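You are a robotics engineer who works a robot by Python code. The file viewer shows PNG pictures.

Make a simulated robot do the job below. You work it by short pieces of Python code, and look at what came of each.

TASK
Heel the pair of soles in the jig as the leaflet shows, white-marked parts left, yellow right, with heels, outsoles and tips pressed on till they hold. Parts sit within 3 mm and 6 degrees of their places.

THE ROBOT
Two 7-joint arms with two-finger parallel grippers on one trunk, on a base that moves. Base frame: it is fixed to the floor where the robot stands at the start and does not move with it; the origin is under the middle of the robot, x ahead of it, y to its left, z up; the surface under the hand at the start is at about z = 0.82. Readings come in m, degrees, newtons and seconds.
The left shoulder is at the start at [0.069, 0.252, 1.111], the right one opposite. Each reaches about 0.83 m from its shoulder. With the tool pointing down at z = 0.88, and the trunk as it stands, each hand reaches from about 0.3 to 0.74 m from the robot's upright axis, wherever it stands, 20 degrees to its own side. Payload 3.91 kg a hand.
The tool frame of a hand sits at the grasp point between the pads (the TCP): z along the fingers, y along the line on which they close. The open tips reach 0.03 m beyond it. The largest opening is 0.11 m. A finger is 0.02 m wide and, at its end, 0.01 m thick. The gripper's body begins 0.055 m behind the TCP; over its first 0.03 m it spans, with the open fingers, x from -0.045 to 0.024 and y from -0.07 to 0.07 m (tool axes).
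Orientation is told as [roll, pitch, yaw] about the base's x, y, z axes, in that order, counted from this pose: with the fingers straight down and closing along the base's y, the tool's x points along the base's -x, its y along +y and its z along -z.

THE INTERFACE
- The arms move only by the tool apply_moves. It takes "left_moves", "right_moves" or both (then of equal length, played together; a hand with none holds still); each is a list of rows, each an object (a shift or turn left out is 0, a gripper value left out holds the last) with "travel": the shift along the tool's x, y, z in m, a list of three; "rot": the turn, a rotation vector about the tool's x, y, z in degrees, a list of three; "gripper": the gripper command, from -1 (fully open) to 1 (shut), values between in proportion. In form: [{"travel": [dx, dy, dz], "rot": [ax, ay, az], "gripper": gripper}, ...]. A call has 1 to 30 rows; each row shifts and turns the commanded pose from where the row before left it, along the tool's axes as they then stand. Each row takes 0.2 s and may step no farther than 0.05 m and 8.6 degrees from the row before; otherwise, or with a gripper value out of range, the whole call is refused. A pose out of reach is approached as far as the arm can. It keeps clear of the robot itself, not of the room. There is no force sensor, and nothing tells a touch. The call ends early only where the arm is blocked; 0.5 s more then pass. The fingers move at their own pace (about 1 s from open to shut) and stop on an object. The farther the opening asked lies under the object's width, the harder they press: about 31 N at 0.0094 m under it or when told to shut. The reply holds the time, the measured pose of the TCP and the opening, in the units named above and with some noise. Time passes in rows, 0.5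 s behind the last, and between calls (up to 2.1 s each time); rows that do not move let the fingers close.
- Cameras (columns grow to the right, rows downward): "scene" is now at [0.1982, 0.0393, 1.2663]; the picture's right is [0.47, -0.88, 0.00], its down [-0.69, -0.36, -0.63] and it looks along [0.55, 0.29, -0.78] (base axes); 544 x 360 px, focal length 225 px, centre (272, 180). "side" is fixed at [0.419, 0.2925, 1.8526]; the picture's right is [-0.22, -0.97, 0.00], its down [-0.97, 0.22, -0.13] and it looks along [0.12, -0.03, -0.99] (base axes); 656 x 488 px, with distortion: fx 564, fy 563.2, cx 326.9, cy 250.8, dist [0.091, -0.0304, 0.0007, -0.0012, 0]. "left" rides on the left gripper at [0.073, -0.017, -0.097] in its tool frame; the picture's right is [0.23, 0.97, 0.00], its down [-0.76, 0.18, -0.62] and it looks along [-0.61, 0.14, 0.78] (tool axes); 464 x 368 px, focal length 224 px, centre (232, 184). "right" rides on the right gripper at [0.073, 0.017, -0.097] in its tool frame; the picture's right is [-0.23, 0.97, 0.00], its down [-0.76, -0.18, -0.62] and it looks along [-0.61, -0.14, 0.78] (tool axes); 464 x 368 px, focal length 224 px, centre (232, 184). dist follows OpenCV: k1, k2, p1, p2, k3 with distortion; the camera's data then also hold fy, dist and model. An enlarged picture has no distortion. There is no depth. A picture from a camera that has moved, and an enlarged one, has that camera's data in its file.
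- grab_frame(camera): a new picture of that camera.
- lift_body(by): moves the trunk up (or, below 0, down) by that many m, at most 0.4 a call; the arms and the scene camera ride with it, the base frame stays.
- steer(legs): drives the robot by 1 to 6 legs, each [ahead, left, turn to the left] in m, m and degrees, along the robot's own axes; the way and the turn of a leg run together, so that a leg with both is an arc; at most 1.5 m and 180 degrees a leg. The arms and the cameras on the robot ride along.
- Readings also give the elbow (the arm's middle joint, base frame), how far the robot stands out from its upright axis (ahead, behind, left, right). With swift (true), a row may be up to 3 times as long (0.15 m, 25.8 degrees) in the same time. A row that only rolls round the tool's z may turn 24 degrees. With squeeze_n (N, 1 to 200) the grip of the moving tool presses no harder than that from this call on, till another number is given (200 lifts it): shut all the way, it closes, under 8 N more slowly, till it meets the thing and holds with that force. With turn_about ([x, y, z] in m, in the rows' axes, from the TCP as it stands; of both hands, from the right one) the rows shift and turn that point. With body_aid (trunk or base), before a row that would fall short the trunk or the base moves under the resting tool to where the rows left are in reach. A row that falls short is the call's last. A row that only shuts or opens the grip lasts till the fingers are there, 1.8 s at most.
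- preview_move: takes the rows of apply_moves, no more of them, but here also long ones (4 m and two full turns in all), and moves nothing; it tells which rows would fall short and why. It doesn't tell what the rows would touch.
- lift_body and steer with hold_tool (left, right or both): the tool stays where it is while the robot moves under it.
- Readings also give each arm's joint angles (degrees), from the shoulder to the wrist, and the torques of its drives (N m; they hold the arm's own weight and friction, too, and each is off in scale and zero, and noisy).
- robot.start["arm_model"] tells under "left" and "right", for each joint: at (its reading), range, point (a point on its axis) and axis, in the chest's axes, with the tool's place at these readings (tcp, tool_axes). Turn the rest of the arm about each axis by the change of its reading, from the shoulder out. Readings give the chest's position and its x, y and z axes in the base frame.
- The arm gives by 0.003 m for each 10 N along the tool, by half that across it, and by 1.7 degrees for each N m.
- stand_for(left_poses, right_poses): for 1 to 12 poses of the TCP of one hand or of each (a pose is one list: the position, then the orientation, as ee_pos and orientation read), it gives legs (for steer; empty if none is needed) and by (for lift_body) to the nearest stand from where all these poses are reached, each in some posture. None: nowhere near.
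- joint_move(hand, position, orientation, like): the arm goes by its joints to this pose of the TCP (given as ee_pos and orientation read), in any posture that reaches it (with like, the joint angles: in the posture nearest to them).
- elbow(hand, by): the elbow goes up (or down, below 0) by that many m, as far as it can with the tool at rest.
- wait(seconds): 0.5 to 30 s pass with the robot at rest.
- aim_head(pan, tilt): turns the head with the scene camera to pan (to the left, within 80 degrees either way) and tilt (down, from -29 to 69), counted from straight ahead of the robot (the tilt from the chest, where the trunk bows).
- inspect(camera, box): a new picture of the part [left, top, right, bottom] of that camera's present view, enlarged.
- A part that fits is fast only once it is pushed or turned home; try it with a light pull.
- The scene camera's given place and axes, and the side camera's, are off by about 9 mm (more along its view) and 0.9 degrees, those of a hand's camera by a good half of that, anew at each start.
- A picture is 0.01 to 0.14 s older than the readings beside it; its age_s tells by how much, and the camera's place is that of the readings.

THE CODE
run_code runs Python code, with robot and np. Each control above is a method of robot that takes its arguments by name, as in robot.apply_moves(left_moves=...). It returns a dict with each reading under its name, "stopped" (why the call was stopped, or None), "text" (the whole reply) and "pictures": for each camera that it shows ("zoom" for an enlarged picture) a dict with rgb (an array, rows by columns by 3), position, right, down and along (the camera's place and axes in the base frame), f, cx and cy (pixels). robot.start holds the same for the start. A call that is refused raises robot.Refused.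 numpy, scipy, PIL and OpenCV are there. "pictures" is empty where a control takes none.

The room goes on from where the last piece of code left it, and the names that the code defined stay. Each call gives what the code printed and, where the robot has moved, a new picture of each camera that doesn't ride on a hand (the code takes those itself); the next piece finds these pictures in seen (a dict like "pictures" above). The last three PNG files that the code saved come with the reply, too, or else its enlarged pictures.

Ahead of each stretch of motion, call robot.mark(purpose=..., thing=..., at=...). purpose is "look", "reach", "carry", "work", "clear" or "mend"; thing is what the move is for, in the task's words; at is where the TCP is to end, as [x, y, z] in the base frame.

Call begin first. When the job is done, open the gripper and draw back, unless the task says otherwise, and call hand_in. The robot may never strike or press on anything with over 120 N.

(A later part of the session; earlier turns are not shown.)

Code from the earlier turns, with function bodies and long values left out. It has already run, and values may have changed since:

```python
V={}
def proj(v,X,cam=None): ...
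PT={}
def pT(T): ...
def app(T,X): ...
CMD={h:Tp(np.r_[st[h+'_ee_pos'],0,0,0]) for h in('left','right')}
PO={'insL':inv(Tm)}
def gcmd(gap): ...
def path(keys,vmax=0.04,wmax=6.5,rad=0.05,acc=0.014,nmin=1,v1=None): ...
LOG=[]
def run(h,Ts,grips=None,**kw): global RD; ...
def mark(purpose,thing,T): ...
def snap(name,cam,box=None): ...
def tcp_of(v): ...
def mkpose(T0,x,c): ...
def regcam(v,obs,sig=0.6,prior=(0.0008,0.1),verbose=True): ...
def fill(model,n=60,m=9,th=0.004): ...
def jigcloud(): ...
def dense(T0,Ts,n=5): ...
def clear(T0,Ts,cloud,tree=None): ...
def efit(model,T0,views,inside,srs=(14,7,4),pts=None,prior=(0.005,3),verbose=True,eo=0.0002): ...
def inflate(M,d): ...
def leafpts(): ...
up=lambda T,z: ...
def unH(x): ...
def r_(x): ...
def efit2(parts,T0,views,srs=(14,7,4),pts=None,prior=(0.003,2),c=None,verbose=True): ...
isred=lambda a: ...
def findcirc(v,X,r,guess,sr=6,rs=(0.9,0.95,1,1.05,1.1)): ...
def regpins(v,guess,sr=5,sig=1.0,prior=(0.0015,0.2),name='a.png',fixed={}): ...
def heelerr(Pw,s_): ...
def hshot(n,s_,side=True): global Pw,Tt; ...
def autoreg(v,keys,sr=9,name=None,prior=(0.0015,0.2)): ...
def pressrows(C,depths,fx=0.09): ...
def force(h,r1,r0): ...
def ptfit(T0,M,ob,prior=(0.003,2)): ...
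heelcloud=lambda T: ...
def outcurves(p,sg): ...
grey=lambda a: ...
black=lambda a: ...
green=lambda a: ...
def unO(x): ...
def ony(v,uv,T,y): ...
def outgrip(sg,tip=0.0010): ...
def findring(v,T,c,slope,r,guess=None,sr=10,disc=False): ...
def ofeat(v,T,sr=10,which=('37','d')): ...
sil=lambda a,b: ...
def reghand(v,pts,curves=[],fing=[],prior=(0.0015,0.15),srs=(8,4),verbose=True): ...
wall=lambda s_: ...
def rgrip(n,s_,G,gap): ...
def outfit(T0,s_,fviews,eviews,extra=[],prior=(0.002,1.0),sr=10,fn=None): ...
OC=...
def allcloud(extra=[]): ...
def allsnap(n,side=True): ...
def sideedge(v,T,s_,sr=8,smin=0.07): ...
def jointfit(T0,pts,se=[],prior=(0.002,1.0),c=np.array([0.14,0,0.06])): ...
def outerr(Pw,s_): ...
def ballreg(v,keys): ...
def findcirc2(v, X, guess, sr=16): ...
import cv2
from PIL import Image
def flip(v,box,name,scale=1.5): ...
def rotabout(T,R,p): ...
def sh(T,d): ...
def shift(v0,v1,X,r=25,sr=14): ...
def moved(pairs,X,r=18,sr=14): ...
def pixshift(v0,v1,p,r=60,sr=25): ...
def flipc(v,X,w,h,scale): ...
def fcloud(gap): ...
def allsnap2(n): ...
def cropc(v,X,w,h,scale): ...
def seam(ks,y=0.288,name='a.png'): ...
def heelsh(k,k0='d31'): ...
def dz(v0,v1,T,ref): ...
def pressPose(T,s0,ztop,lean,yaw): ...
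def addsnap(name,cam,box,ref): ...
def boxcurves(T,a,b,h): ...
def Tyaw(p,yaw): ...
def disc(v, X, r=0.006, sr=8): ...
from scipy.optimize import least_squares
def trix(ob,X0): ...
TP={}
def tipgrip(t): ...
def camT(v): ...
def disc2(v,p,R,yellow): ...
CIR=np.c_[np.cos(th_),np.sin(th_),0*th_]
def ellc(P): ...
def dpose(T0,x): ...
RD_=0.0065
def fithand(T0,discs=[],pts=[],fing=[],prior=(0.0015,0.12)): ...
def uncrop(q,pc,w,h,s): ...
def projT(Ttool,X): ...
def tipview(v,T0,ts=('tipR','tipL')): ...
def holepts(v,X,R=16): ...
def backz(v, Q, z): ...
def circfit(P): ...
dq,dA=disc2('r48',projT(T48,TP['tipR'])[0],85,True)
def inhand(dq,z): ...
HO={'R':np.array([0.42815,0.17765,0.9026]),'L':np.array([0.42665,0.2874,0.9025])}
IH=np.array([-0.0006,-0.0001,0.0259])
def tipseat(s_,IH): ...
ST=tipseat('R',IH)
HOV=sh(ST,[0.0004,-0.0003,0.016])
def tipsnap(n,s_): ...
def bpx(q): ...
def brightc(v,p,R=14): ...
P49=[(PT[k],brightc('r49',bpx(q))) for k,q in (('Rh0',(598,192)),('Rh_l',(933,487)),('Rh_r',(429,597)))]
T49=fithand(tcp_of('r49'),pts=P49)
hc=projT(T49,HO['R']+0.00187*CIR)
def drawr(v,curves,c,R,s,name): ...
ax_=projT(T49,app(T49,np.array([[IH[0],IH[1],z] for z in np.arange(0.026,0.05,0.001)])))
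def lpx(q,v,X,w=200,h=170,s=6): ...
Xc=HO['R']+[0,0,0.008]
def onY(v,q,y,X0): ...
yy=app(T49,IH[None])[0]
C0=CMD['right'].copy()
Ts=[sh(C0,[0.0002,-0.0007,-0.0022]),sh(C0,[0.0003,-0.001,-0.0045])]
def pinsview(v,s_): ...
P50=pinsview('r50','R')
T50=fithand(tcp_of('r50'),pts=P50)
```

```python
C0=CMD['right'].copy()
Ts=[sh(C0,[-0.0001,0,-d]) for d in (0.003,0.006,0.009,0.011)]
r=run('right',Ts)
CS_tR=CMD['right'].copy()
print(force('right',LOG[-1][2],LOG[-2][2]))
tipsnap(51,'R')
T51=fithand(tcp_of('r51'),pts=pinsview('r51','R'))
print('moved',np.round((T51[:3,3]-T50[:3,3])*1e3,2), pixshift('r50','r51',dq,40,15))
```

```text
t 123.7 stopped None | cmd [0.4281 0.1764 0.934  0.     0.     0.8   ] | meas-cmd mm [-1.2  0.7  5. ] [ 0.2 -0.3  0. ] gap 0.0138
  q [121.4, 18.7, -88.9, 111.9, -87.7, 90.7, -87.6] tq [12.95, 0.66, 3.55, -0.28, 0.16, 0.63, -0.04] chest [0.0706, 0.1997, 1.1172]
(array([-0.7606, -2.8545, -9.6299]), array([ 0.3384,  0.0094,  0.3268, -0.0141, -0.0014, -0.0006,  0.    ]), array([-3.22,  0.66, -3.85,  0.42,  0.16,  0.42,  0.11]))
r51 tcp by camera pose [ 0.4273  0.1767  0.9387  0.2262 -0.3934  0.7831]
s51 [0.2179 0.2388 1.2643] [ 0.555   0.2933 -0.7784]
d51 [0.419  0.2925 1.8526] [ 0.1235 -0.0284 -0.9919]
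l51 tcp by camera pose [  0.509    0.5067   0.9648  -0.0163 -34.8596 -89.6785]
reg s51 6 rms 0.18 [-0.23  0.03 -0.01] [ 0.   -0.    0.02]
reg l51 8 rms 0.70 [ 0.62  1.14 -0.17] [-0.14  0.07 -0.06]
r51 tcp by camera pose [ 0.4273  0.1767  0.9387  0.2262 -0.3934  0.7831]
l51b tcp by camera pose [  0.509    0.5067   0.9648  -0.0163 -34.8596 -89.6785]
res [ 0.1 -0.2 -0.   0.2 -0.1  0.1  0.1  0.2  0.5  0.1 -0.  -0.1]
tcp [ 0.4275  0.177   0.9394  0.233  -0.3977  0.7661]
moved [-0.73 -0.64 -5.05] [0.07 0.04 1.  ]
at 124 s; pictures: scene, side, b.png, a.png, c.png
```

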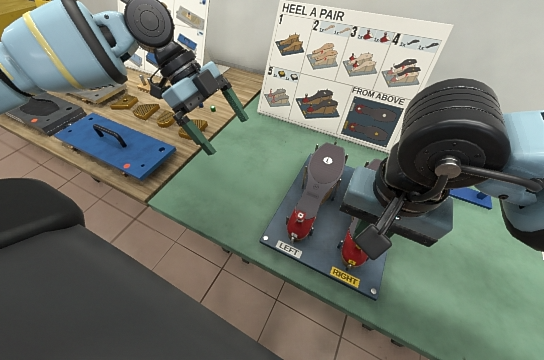

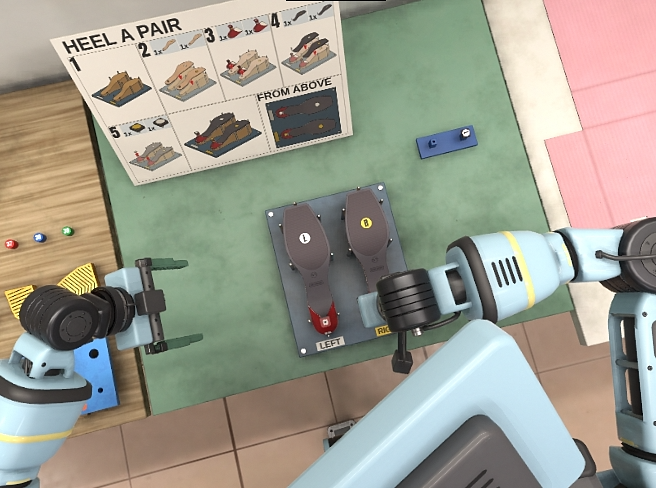

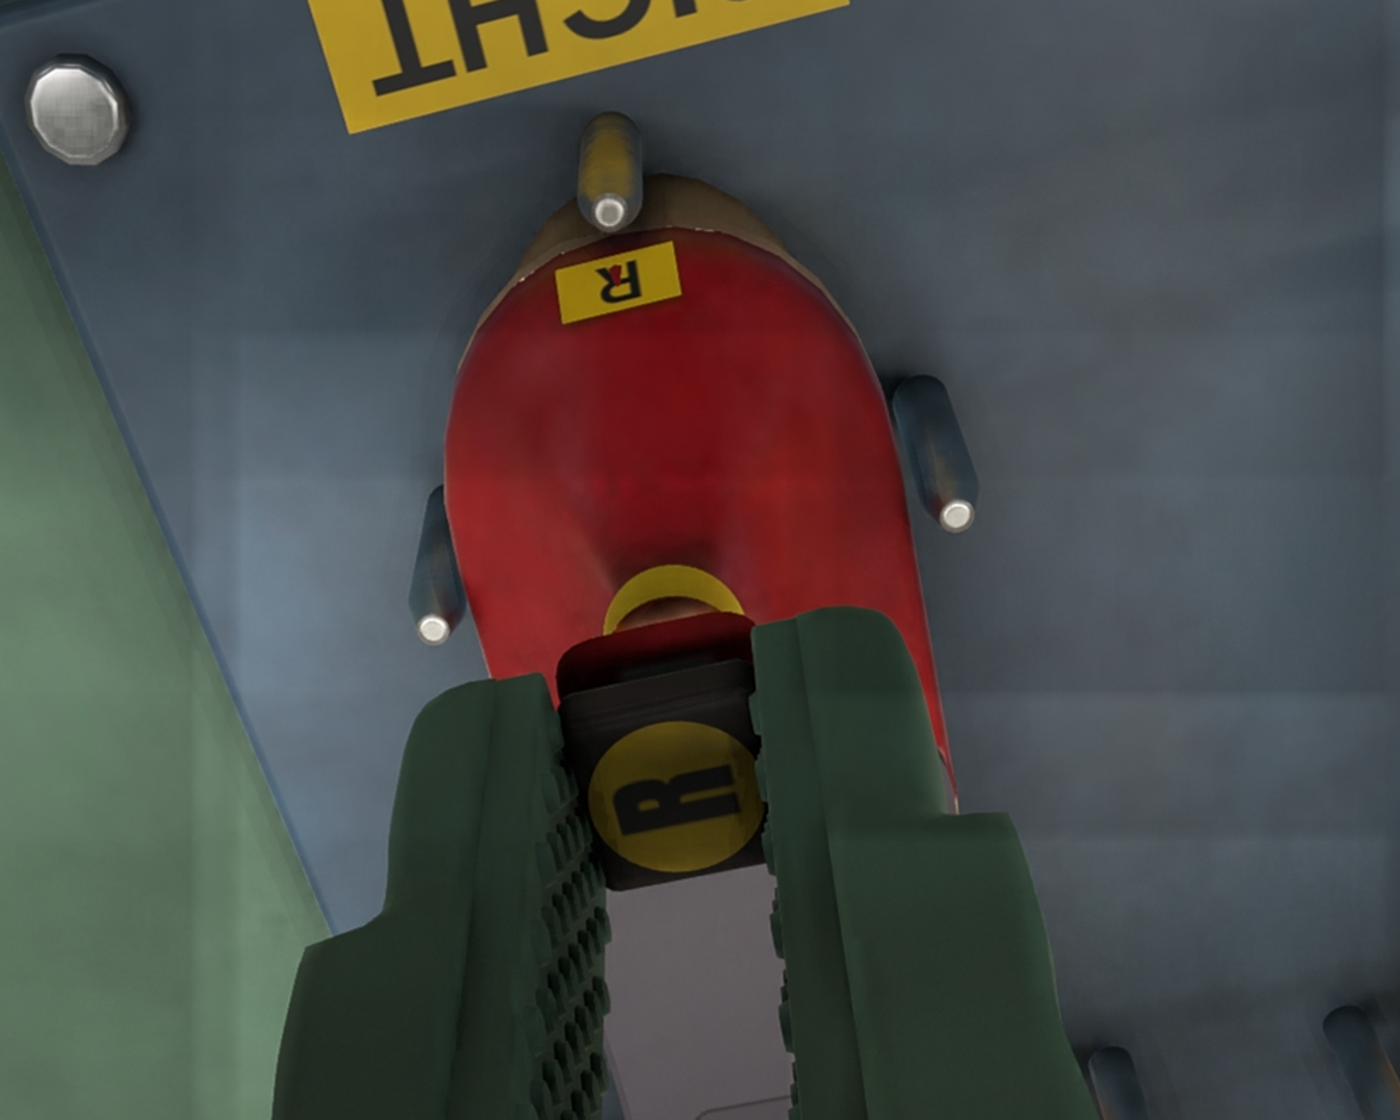

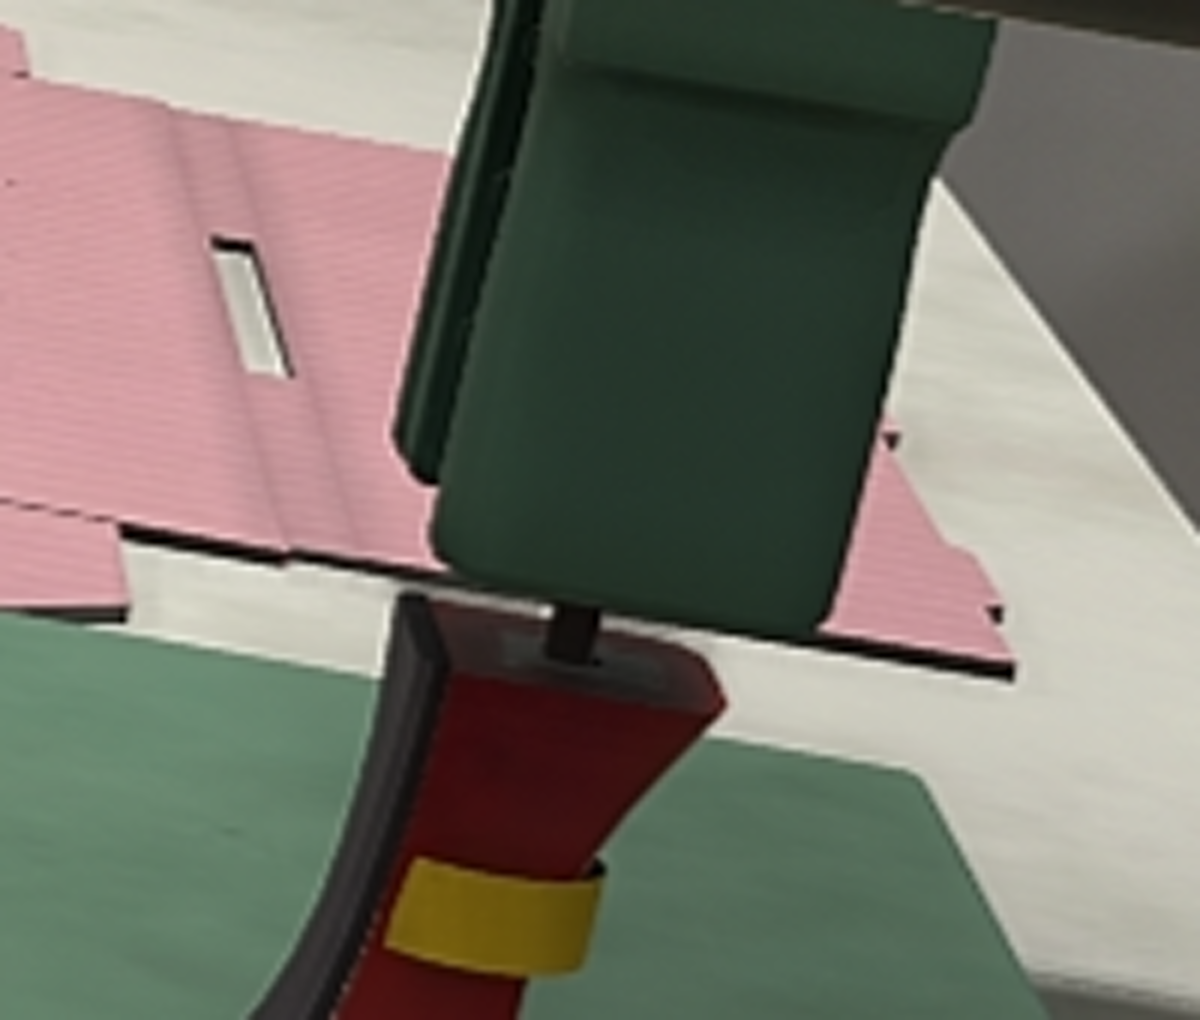

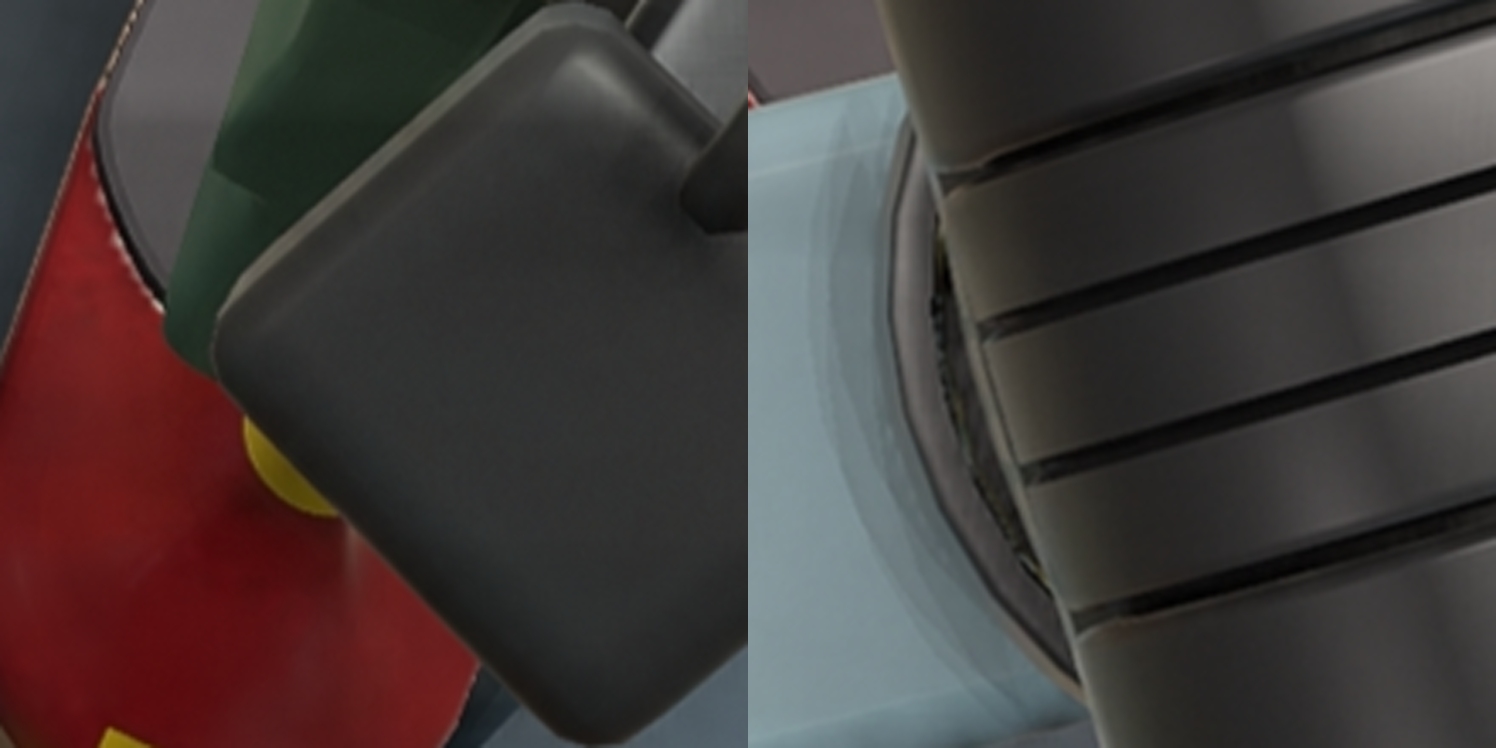

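```python
def tpress(C,ds): return [sh(C,[0.07*d,0.05*d,-d]) for d in ds]
Ts=tpress(CS_tR,[0.003,0.006,0.009,0.012,0.014,0.014])
mark('work','yellow-marked tip',Ts[-1])
r=run('right',Ts)
print(force('right',LOG[-1][2],LOG[-3][2]))
tipsnap(52,'R')
T52=fithand(tcp_of('r52'),pts=pinsview('r52','R'))
print('moved',np.round((T52[:3,3]-T50[:3,3])*1e3,2), pixshift('r51','r52',dq,40,25))
```

```text
t 125.0 stopped None | cmd [0.4291 0.1771 0.92   0.     0.     0.8   ] | meas-cmd mm [-3.2  0.7 13.4] [ 0.  -0.7 -0.1] gap 0.0138
  q [120.8, 18.5, -89.4, 111.7, -88.7, 90.5, -87.5] tq [7.29, -1.26, -1.92, -1.17, -0.21, -0.35, -0.07] chest [0.07, 0.1994, 1.1179]
(array([  2.1457,   3.5204, -28.9185]), array([ 0.34  ,  0.0071,  0.327 , -0.0105, -0.0023,  0.0001, -0.    ]), array([-8.88, -1.26, -9.32, -0.47, -0.21, -0.56,  0.08]))
r52 tcp by camera pose [ 0.4287  0.1777  0.9319  0.0307 -0.7098  0.7237]
s52 [0.2164 0.2382 1.2646] [ 0.556   0.2935 -0.7776]
d52 [0.419  0.2925 1.8526] [ 0.1235 -0.0284 -0.9919]
l52 tcp by camera pose [  0.5078   0.5075   0.9657   0.1962 -34.6903 -89.8826]
reg s52 6 rms 0.17 [-0.02  0.07 -0.09] [ 0.   -0.    0.02]
reg l52 8 rms 0.64 [ 1.12 -0.1  -0.64] [-0.26  0.2  -0.  ]
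r52 tcp by camera pose [ 0.4287  0.1777  0.9319  0.0307 -0.7098  0.7237]
l52b tcp by camera pose [  0.5078   0.5075   0.9657   0.1962 -34.6903 -89.8826]
res [ 0.1 -0.2  0.1  0.2 -0.3 -0.  -0.9 -0.2  0.6  0.   0.1 -0.2]
tcp [ 0.4274  0.1774  0.9329  0.0351 -0.7025  0.6981]
moved [ -0.8   -0.27 -11.64] [-0.04  0.1   1.  ]
at 125 s; pictures: scene, side, b.png, a.png, c.png
```

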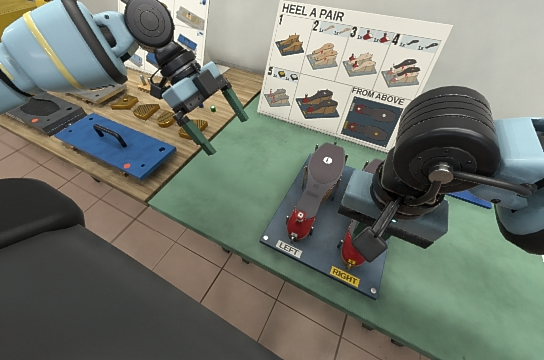

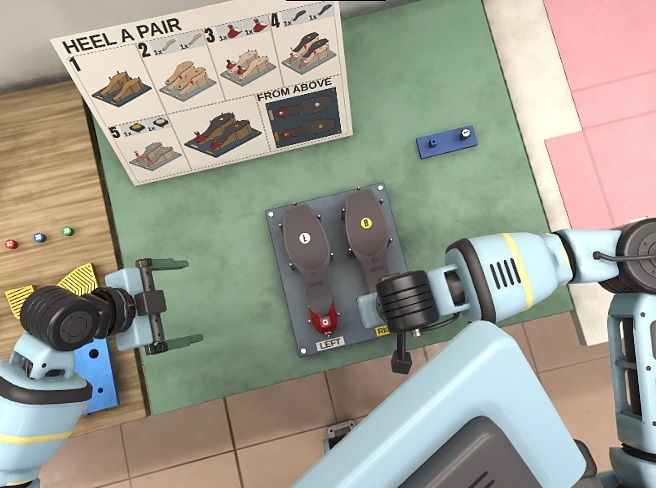

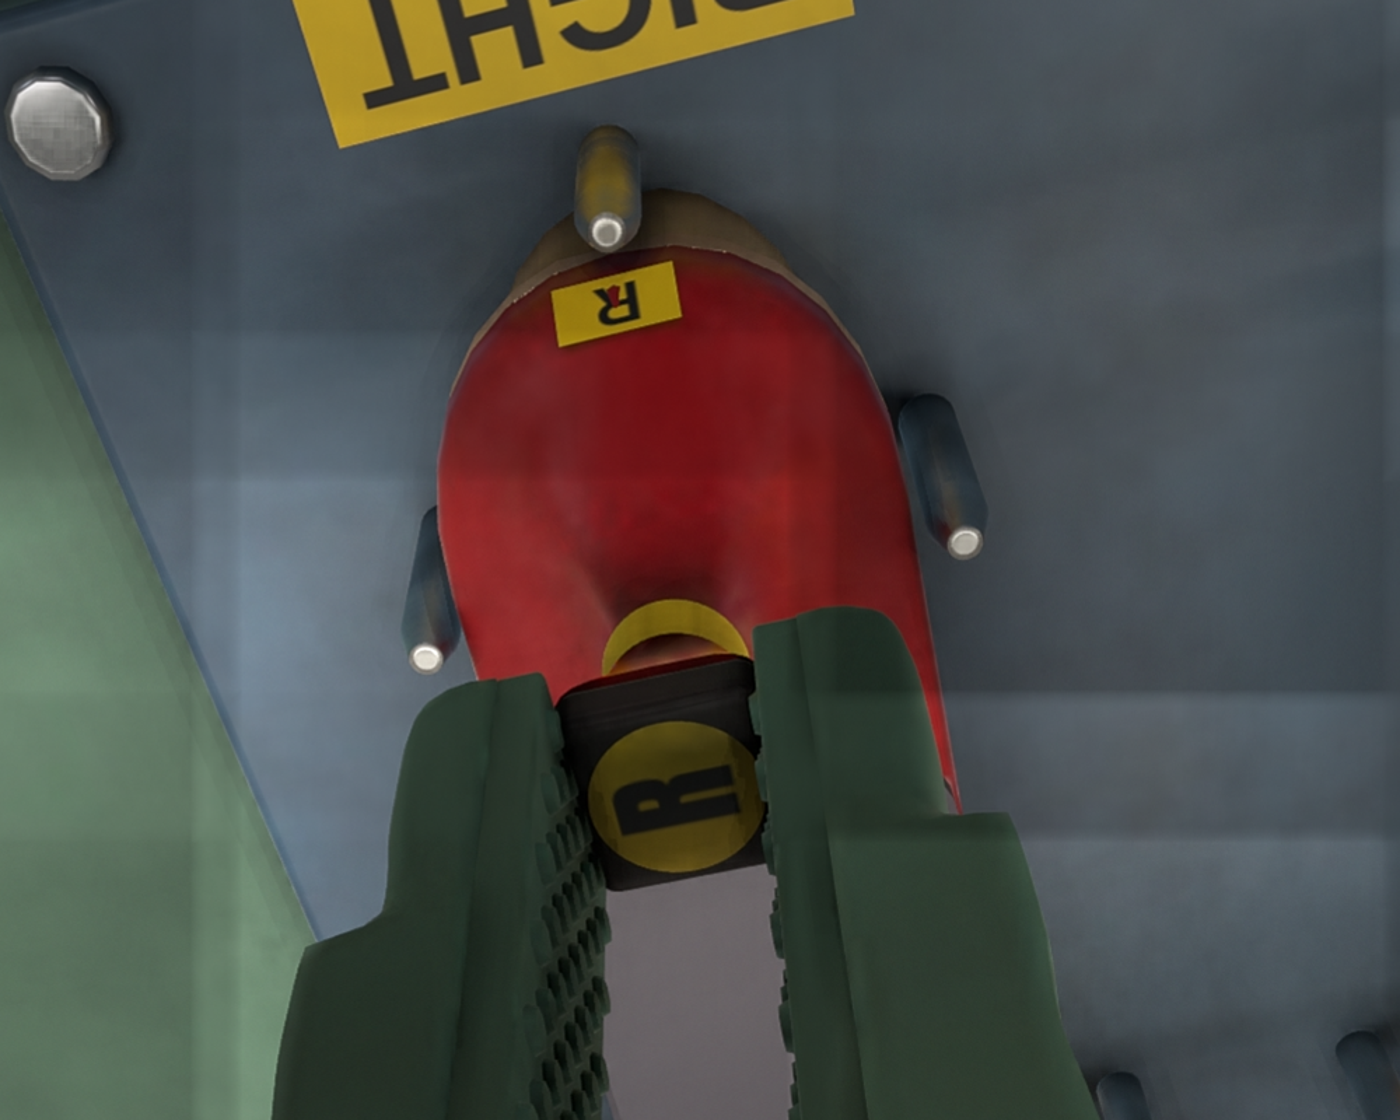

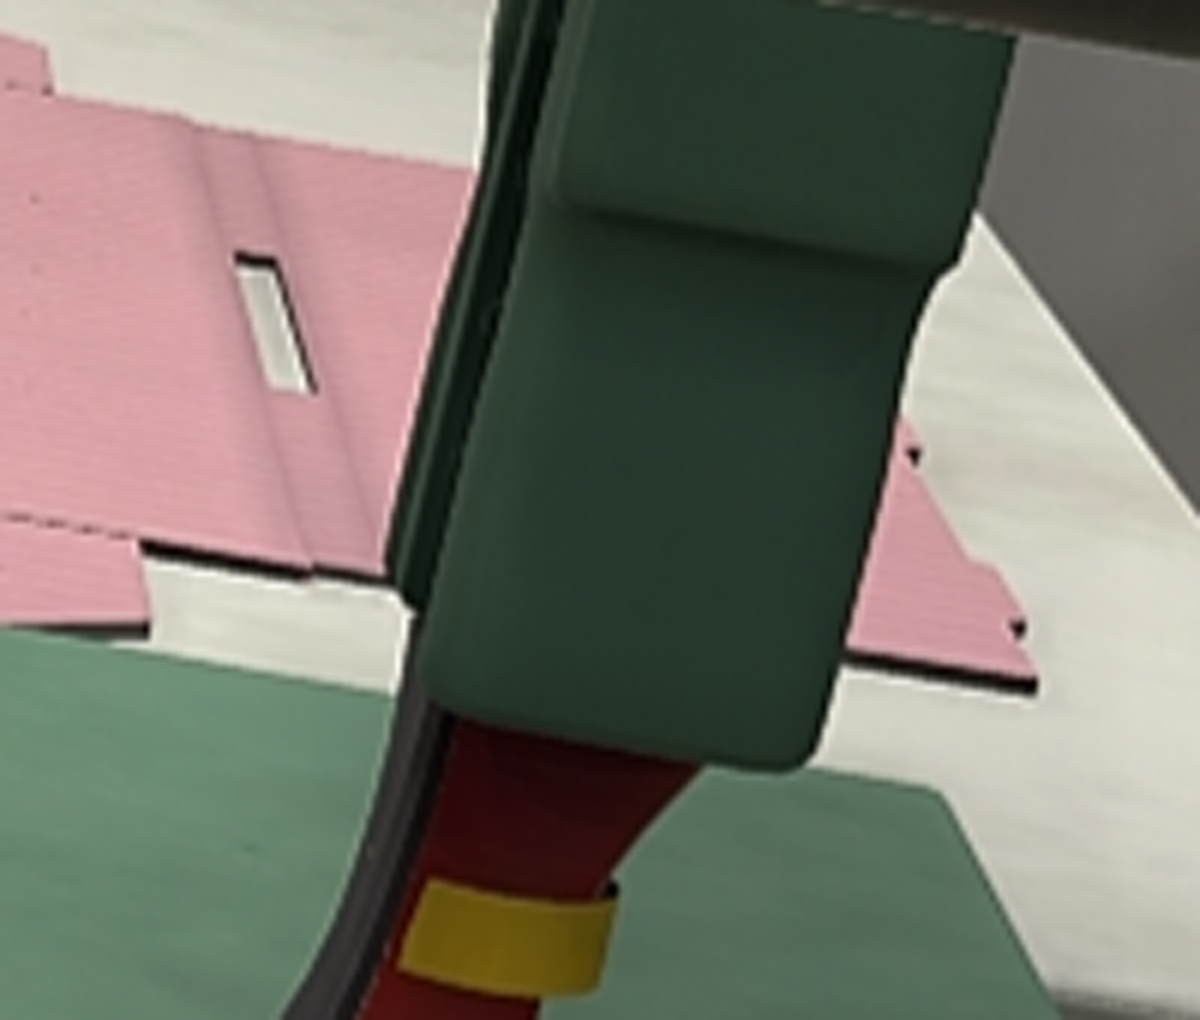

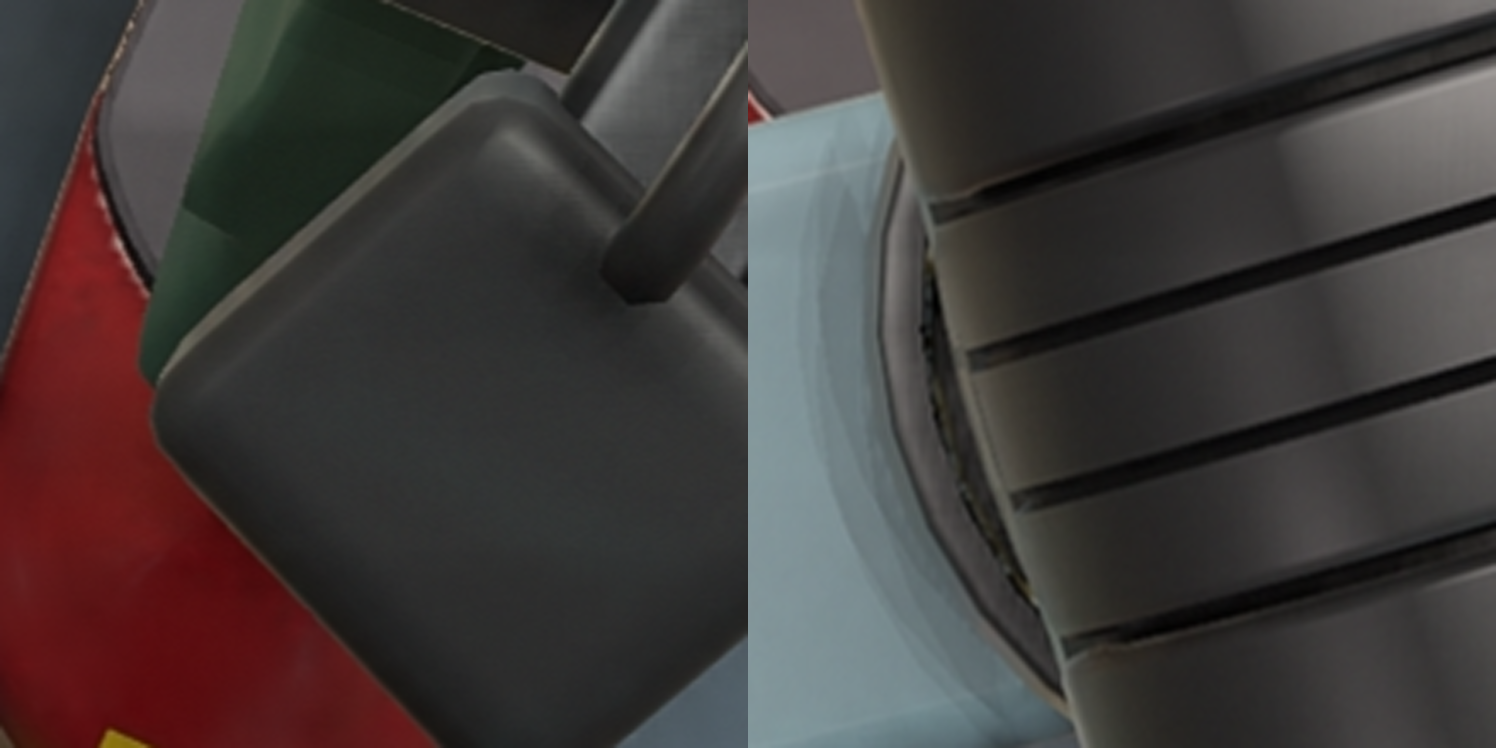

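```python
CSEAT_tR=sh(CS_tR,[0,0,-0.0004])
Ts=tpress(CSEAT_tR,[0.008,0.003])+[sh(CSEAT_tR,[0,0,z]) for z in (0.001,0.0035,0.005,0.005)]
mark('work','yellow-marked tip',Ts[-1])
r=run('right',Ts)
print(force('right',LOG[-1][2],LOG[-4][2]))
tipsnap(53,'R')
T53=fithand(tcp_of('r53'),pts=pinsview('r53','R'))
print('moved',np.round((T53[:3,3]-T52[:3,3])*1e3,2), 'disc',pixshift('r52','r53',dq,40,25),'band',pixshift('r52','r53',bpx((675,615)),30,25),'label',pixshift('r52','r53',bpx((617,303)),40,25))
Image.fromarray(np.hstack([flipc(k,HO['R']+[0,0,-0.018],130,200,5) for k in ['l50b','l53b']])).save('c.png')
```

```text
t 126.3 stopped None | cmd [0.4281 0.1764 0.9386 0.     0.     0.8   ] | meas-cmd mm [-2.2  1.5 -2.1] [ 0.  -0.1  0. ] gap 0.0138
  q [120.7, 18.6, -89.7, 111.7, -88.1, 90.2, -87.7] tq [17.51, -0.53, 8.03, -0.48, 0.34, 0.31, -0.15] chest [0.0706, 0.1992, 1.1232]
(array([-1.2139, -0.0358,  3.4033]), array([ 0.3385,  0.0078,  0.3263, -0.0108, -0.0004,  0.0001, -0.    ]), array([ 1.34, -0.53,  0.63,  0.22,  0.34,  0.1 ,  0.  ]))
r53 tcp by camera pose [ 0.4274  0.1773  0.9363 -0.0151 -0.1636  0.592 ]
s53 [0.2171 0.2386 1.2691] [ 0.5545  0.2934 -0.7787]
d53 [0.419  0.2925 1.8526] [ 0.1235 -0.0284 -0.9919]
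l53 tcp by camera pose [  0.5085   0.5077   0.9658  -0.0586 -34.8218 -89.6422]
reg s53 6 rms 0.19 [-0.08  0.05 -0.14] [-0.   -0.01  0.02]
reg l53 7 rms 0.66 [ 1.39 -0.2  -0.88] [-0.11  0.01 -0.03]
r53 tcp by camera pose [ 0.4274  0.1773  0.9363 -0.0151 -0.1636  0.592 ]
l53b tcp by camera pose [  0.5085   0.5077   0.9658  -0.0586 -34.8218 -89.6422]
res [-0.2  0.1 -0.  -0.2  0.2  0.1  0.  -0.3 -0.2 -0.1  0.   0.3]
tcp [ 0.4275  0.1768  0.936  -0.0291 -0.1622  0.6264]
moved [ 0.06 -0.6   3.1 ] disc [0.24 0.09 0.99] band [ 0.35 -0.17  0.98] label [ 0.5  -1.21  0.98]
at 126 s; pictures: scene, side, b.png, a.png, c.png
```

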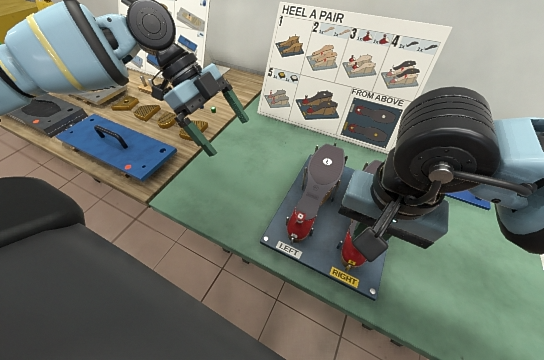

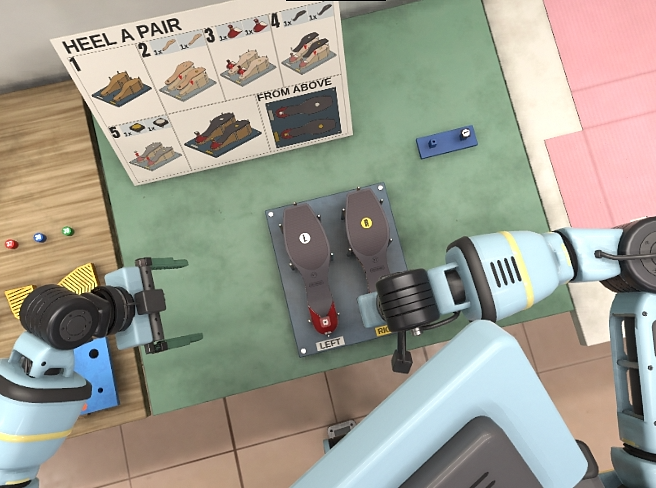

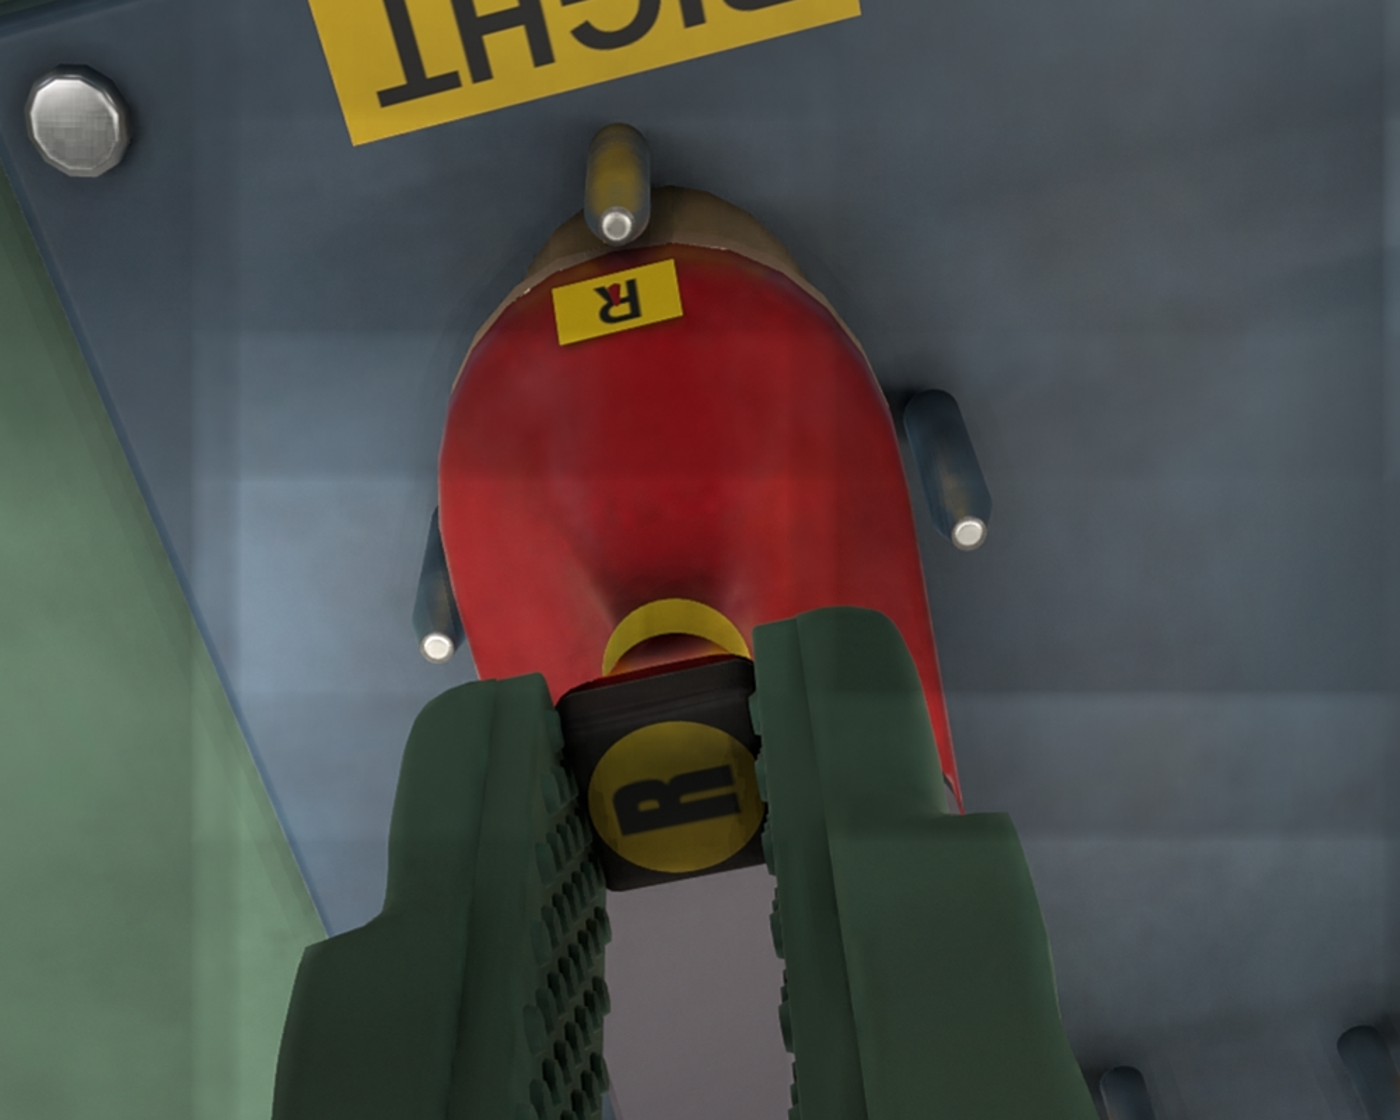

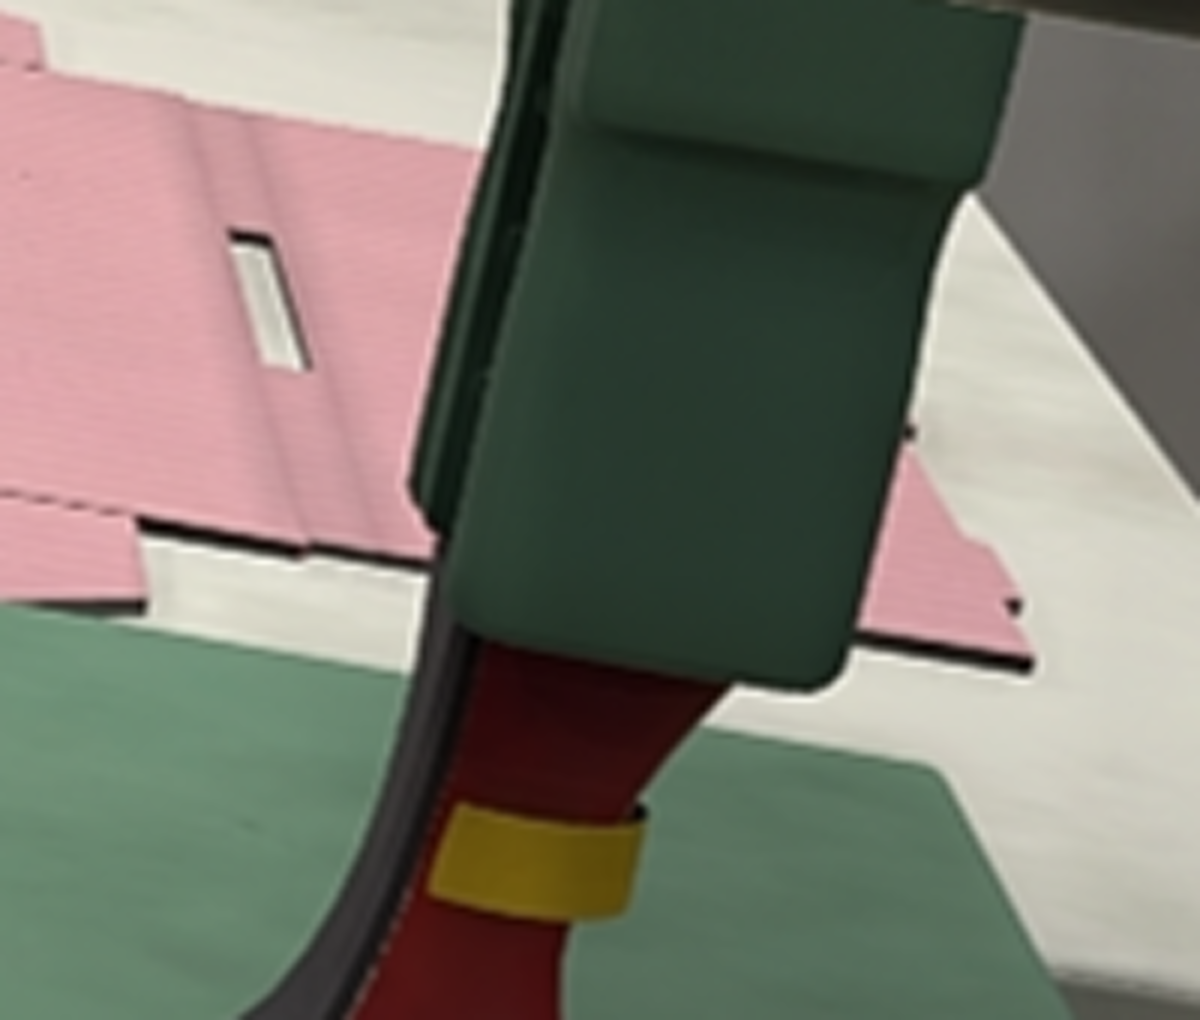

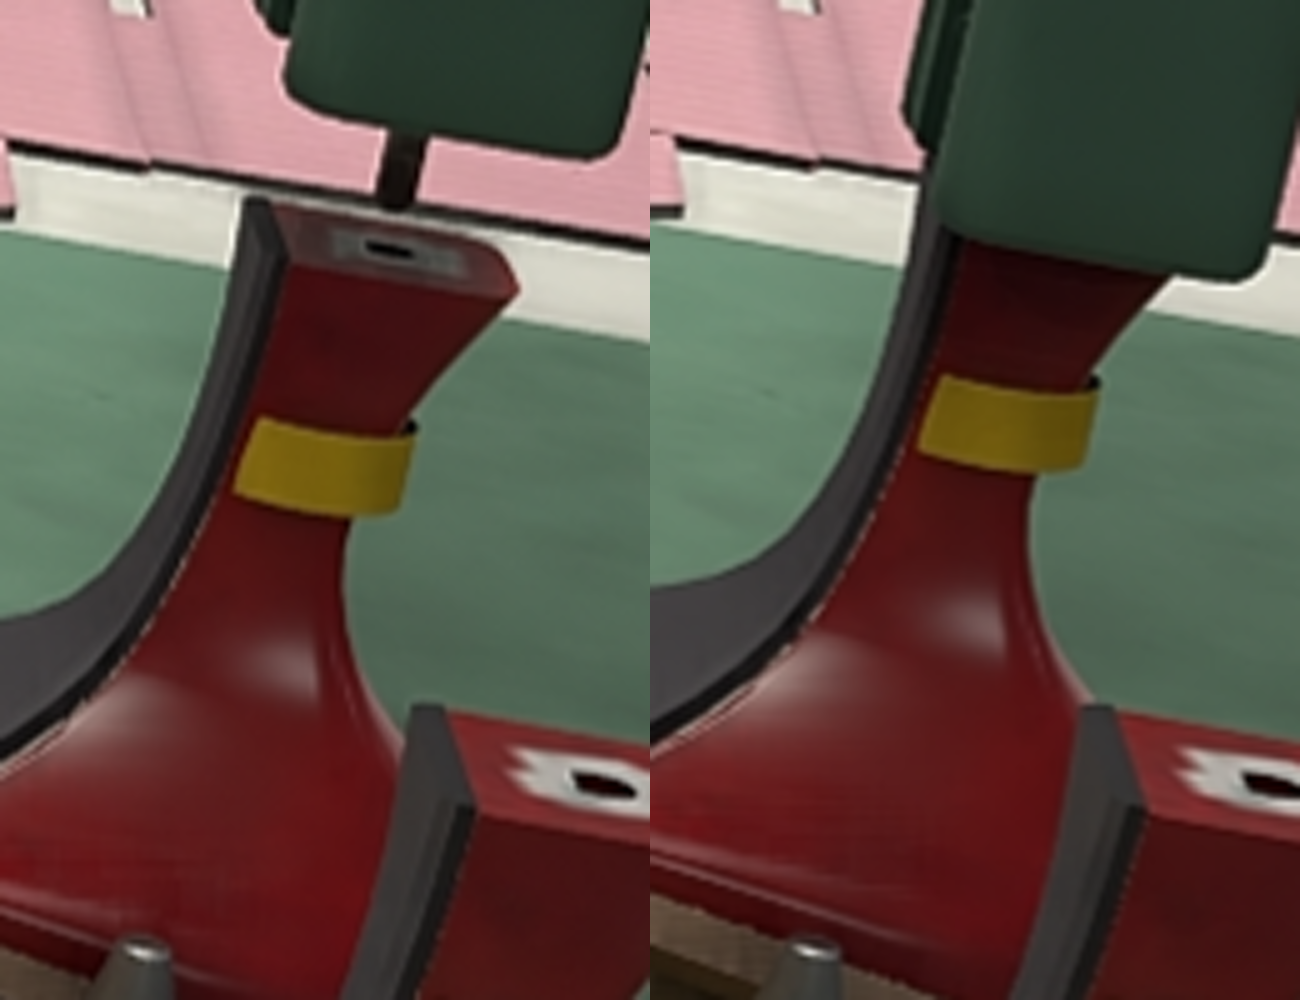

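```python
Cdown=sh(CSEAT_tR,[0.0001,0.0005,-0.0006])
GT=tipgrip('tipL')
PRE=sh(GT,[0.0004,0,0.0135])
K1=sh(Cdown,[0,0,0.034])
K2=sh(K1,[0.11,-0.09,0])
K3=sh(GT,[0,0,0.045])
Ts=path([Cdown,K1,K2,K3,PRE],vmax=0.045,rad=0.025,acc=0.013)
for T in Ts: print(pT(T))
tipR_cloud=HO['R']+np.array([[a,b,0.005] for a in (-0.0075,0,0.0075) for b in (-0.007,0,0.007)])
AC6=allcloud([app(PO['insR'],OC['R']+[0,0,0.005]),app(PO['insL'],OC['L']+[0,0,0.005]),tipR_cloud,TP['tipR'][None]])
cl=clear(Cdown,Ts,fcloud(0.032),AC6); print(cl)
assert min(cl)>4
mark('work','yellow-marked tip',Cdown)
r=run('right',[sh(Cdown,[0,0,0.002]),Cdown])
mark('clear','yellow-marked tip',K1)
r=run('right',[Cdown],[gcmd(0.032)])
assert r['right_finger_gap']>0.028
mark('reach','white-marked tip',GT)
r=run('right',Ts+[PRE,PRE])
allsnap(54); snap('r54','right',[130,90,420,260])
addsnap('l54b','left',[130,140,230,230],'l54')
Image.fromarray(V['r54']['rgb'][540:1400,1000:2400]).save('b.png')
Image.fromarray(flipc('l54b',HO['R']+[0,0,-0.004],200,170,6)).save('a.png')
Image.fromarray(np.hstack([cropc(k,HO['R']-[0,0,0.01],240,240,3.2) for k in ('s54','d54')])).save('c.png')
dL_=disc2('r54',projT(tcp_of('r54'),TP['tipL'])[0],85,False)
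```

```text
[0.4282 0.1769 0.9413 0.     0.     0.8   ]
[0.4326 0.1734 0.9601 0.     0.     0.8   ]
[0.4559 0.1543 0.967  0.     0.     0.8   ]
[0.4876 0.1284 0.967  0.     0.     0.8   ]
[0.5193 0.1024 0.967  0.     0.     0.8   ]
[0.5512 0.0769 0.9637 0.     0.     0.8   ]
[0.5829 0.0522 0.956  0.     0.     0.8   ]
[0.6146 0.0275 0.9483 0.     0.     0.8   ]
[0.6463 0.0028 0.9405 0.     0.     0.8   ]
[ 0.6781 -0.0219  0.9327  0.      0.      0.8   ]
[ 0.701  -0.0398  0.9212  0.      0.      0.8   ]
[ 0.7063 -0.0437  0.9026  0.      0.      0.8   ]
[ 0.7065 -0.0438  0.8943  0.      0.      0.8   ]
[ 7.1  8.4 22.2 32.6 35.5 36.9 51.8 72.5 74.3 52.5 46.9 38.5 35.4]
t 127.0 stopped None | cmd [0.4282 0.1769 0.933  0.     0.     0.8   ] | meas-cmd mm [-0.2  0.6  0. ] [ 0.  -0.3 -0.1] gap 0.0138
  q [120.3, 18.6, -90.0, 111.7, -88.7, 89.9, -87.7] tq [14.59, -1.33, 6.12, -1.05, 0.12, 0.24, -0.14] chest [0.0701, 0.1991, 1.1233]
t 127.7 stopped None | cmd [0.4282 0.1769 0.933  0.     0.     0.8   ] | meas-cmd mm [-0.1  0.7 -3.2] [ 0.  -0.3  0. ] gap 0.0318
  q [120.2, 18.6, -90.2, 111.7, -88.9, 89.8, -87.6] tq [16.56, -0.28, 7.62, -1.04, 0.08, 0.23, -0.12] chest [0.0706, 0.1991, 1.1231]
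t 130.7 stopped None | cmd [ 0.7065 -0.0438  0.8943  0.      0.      0.8   ] | meas-cmd mm [-2.   0.9 -1.6] [ 0.  -0.1  0. ] gap 0.0318
  q [115.5, 19.8, -88.6, 43.1, -92.3, 87.8, -157.5] tq [23.41, -0.23, 4.78, -0.03, 0.04, 0.27, -0.08] chest [0.0704, 0.1992, 1.1232]
r54 tcp by camera pose [ 0.707  -0.0441  0.8929  0.1419 -0.1091  0.7677]
s54 [0.2168 0.2386 1.2692] [ 0.5547  0.2933 -0.7787]
d54 [0.419  0.2925 1.8526] [ 0.1235 -0.0284 -0.9919]
l54 tcp by camera pose [  0.5083   0.5078   0.9657  -0.0638 -34.8274 -89.6324]
reg s54 10 rms 0.18 [-0.14  0.06 -0.3 ] [ 0.01 -0.03 -0.  ]
reg l54 7 rms 0.53 [ 2.28 -0.25 -0.89] [-0.13  0.07 -0.12]
r54 tcp by camera pose [ 0.707  -0.0441  0.8929  0.1419 -0.1091  0.7677]
l54b tcp by camera pose [  0.5083   0.5078   0.9657  -0.0638 -34.8274 -89.6324]
at 131 s; pictures: scene, side, b.png, a.png, c.png
```

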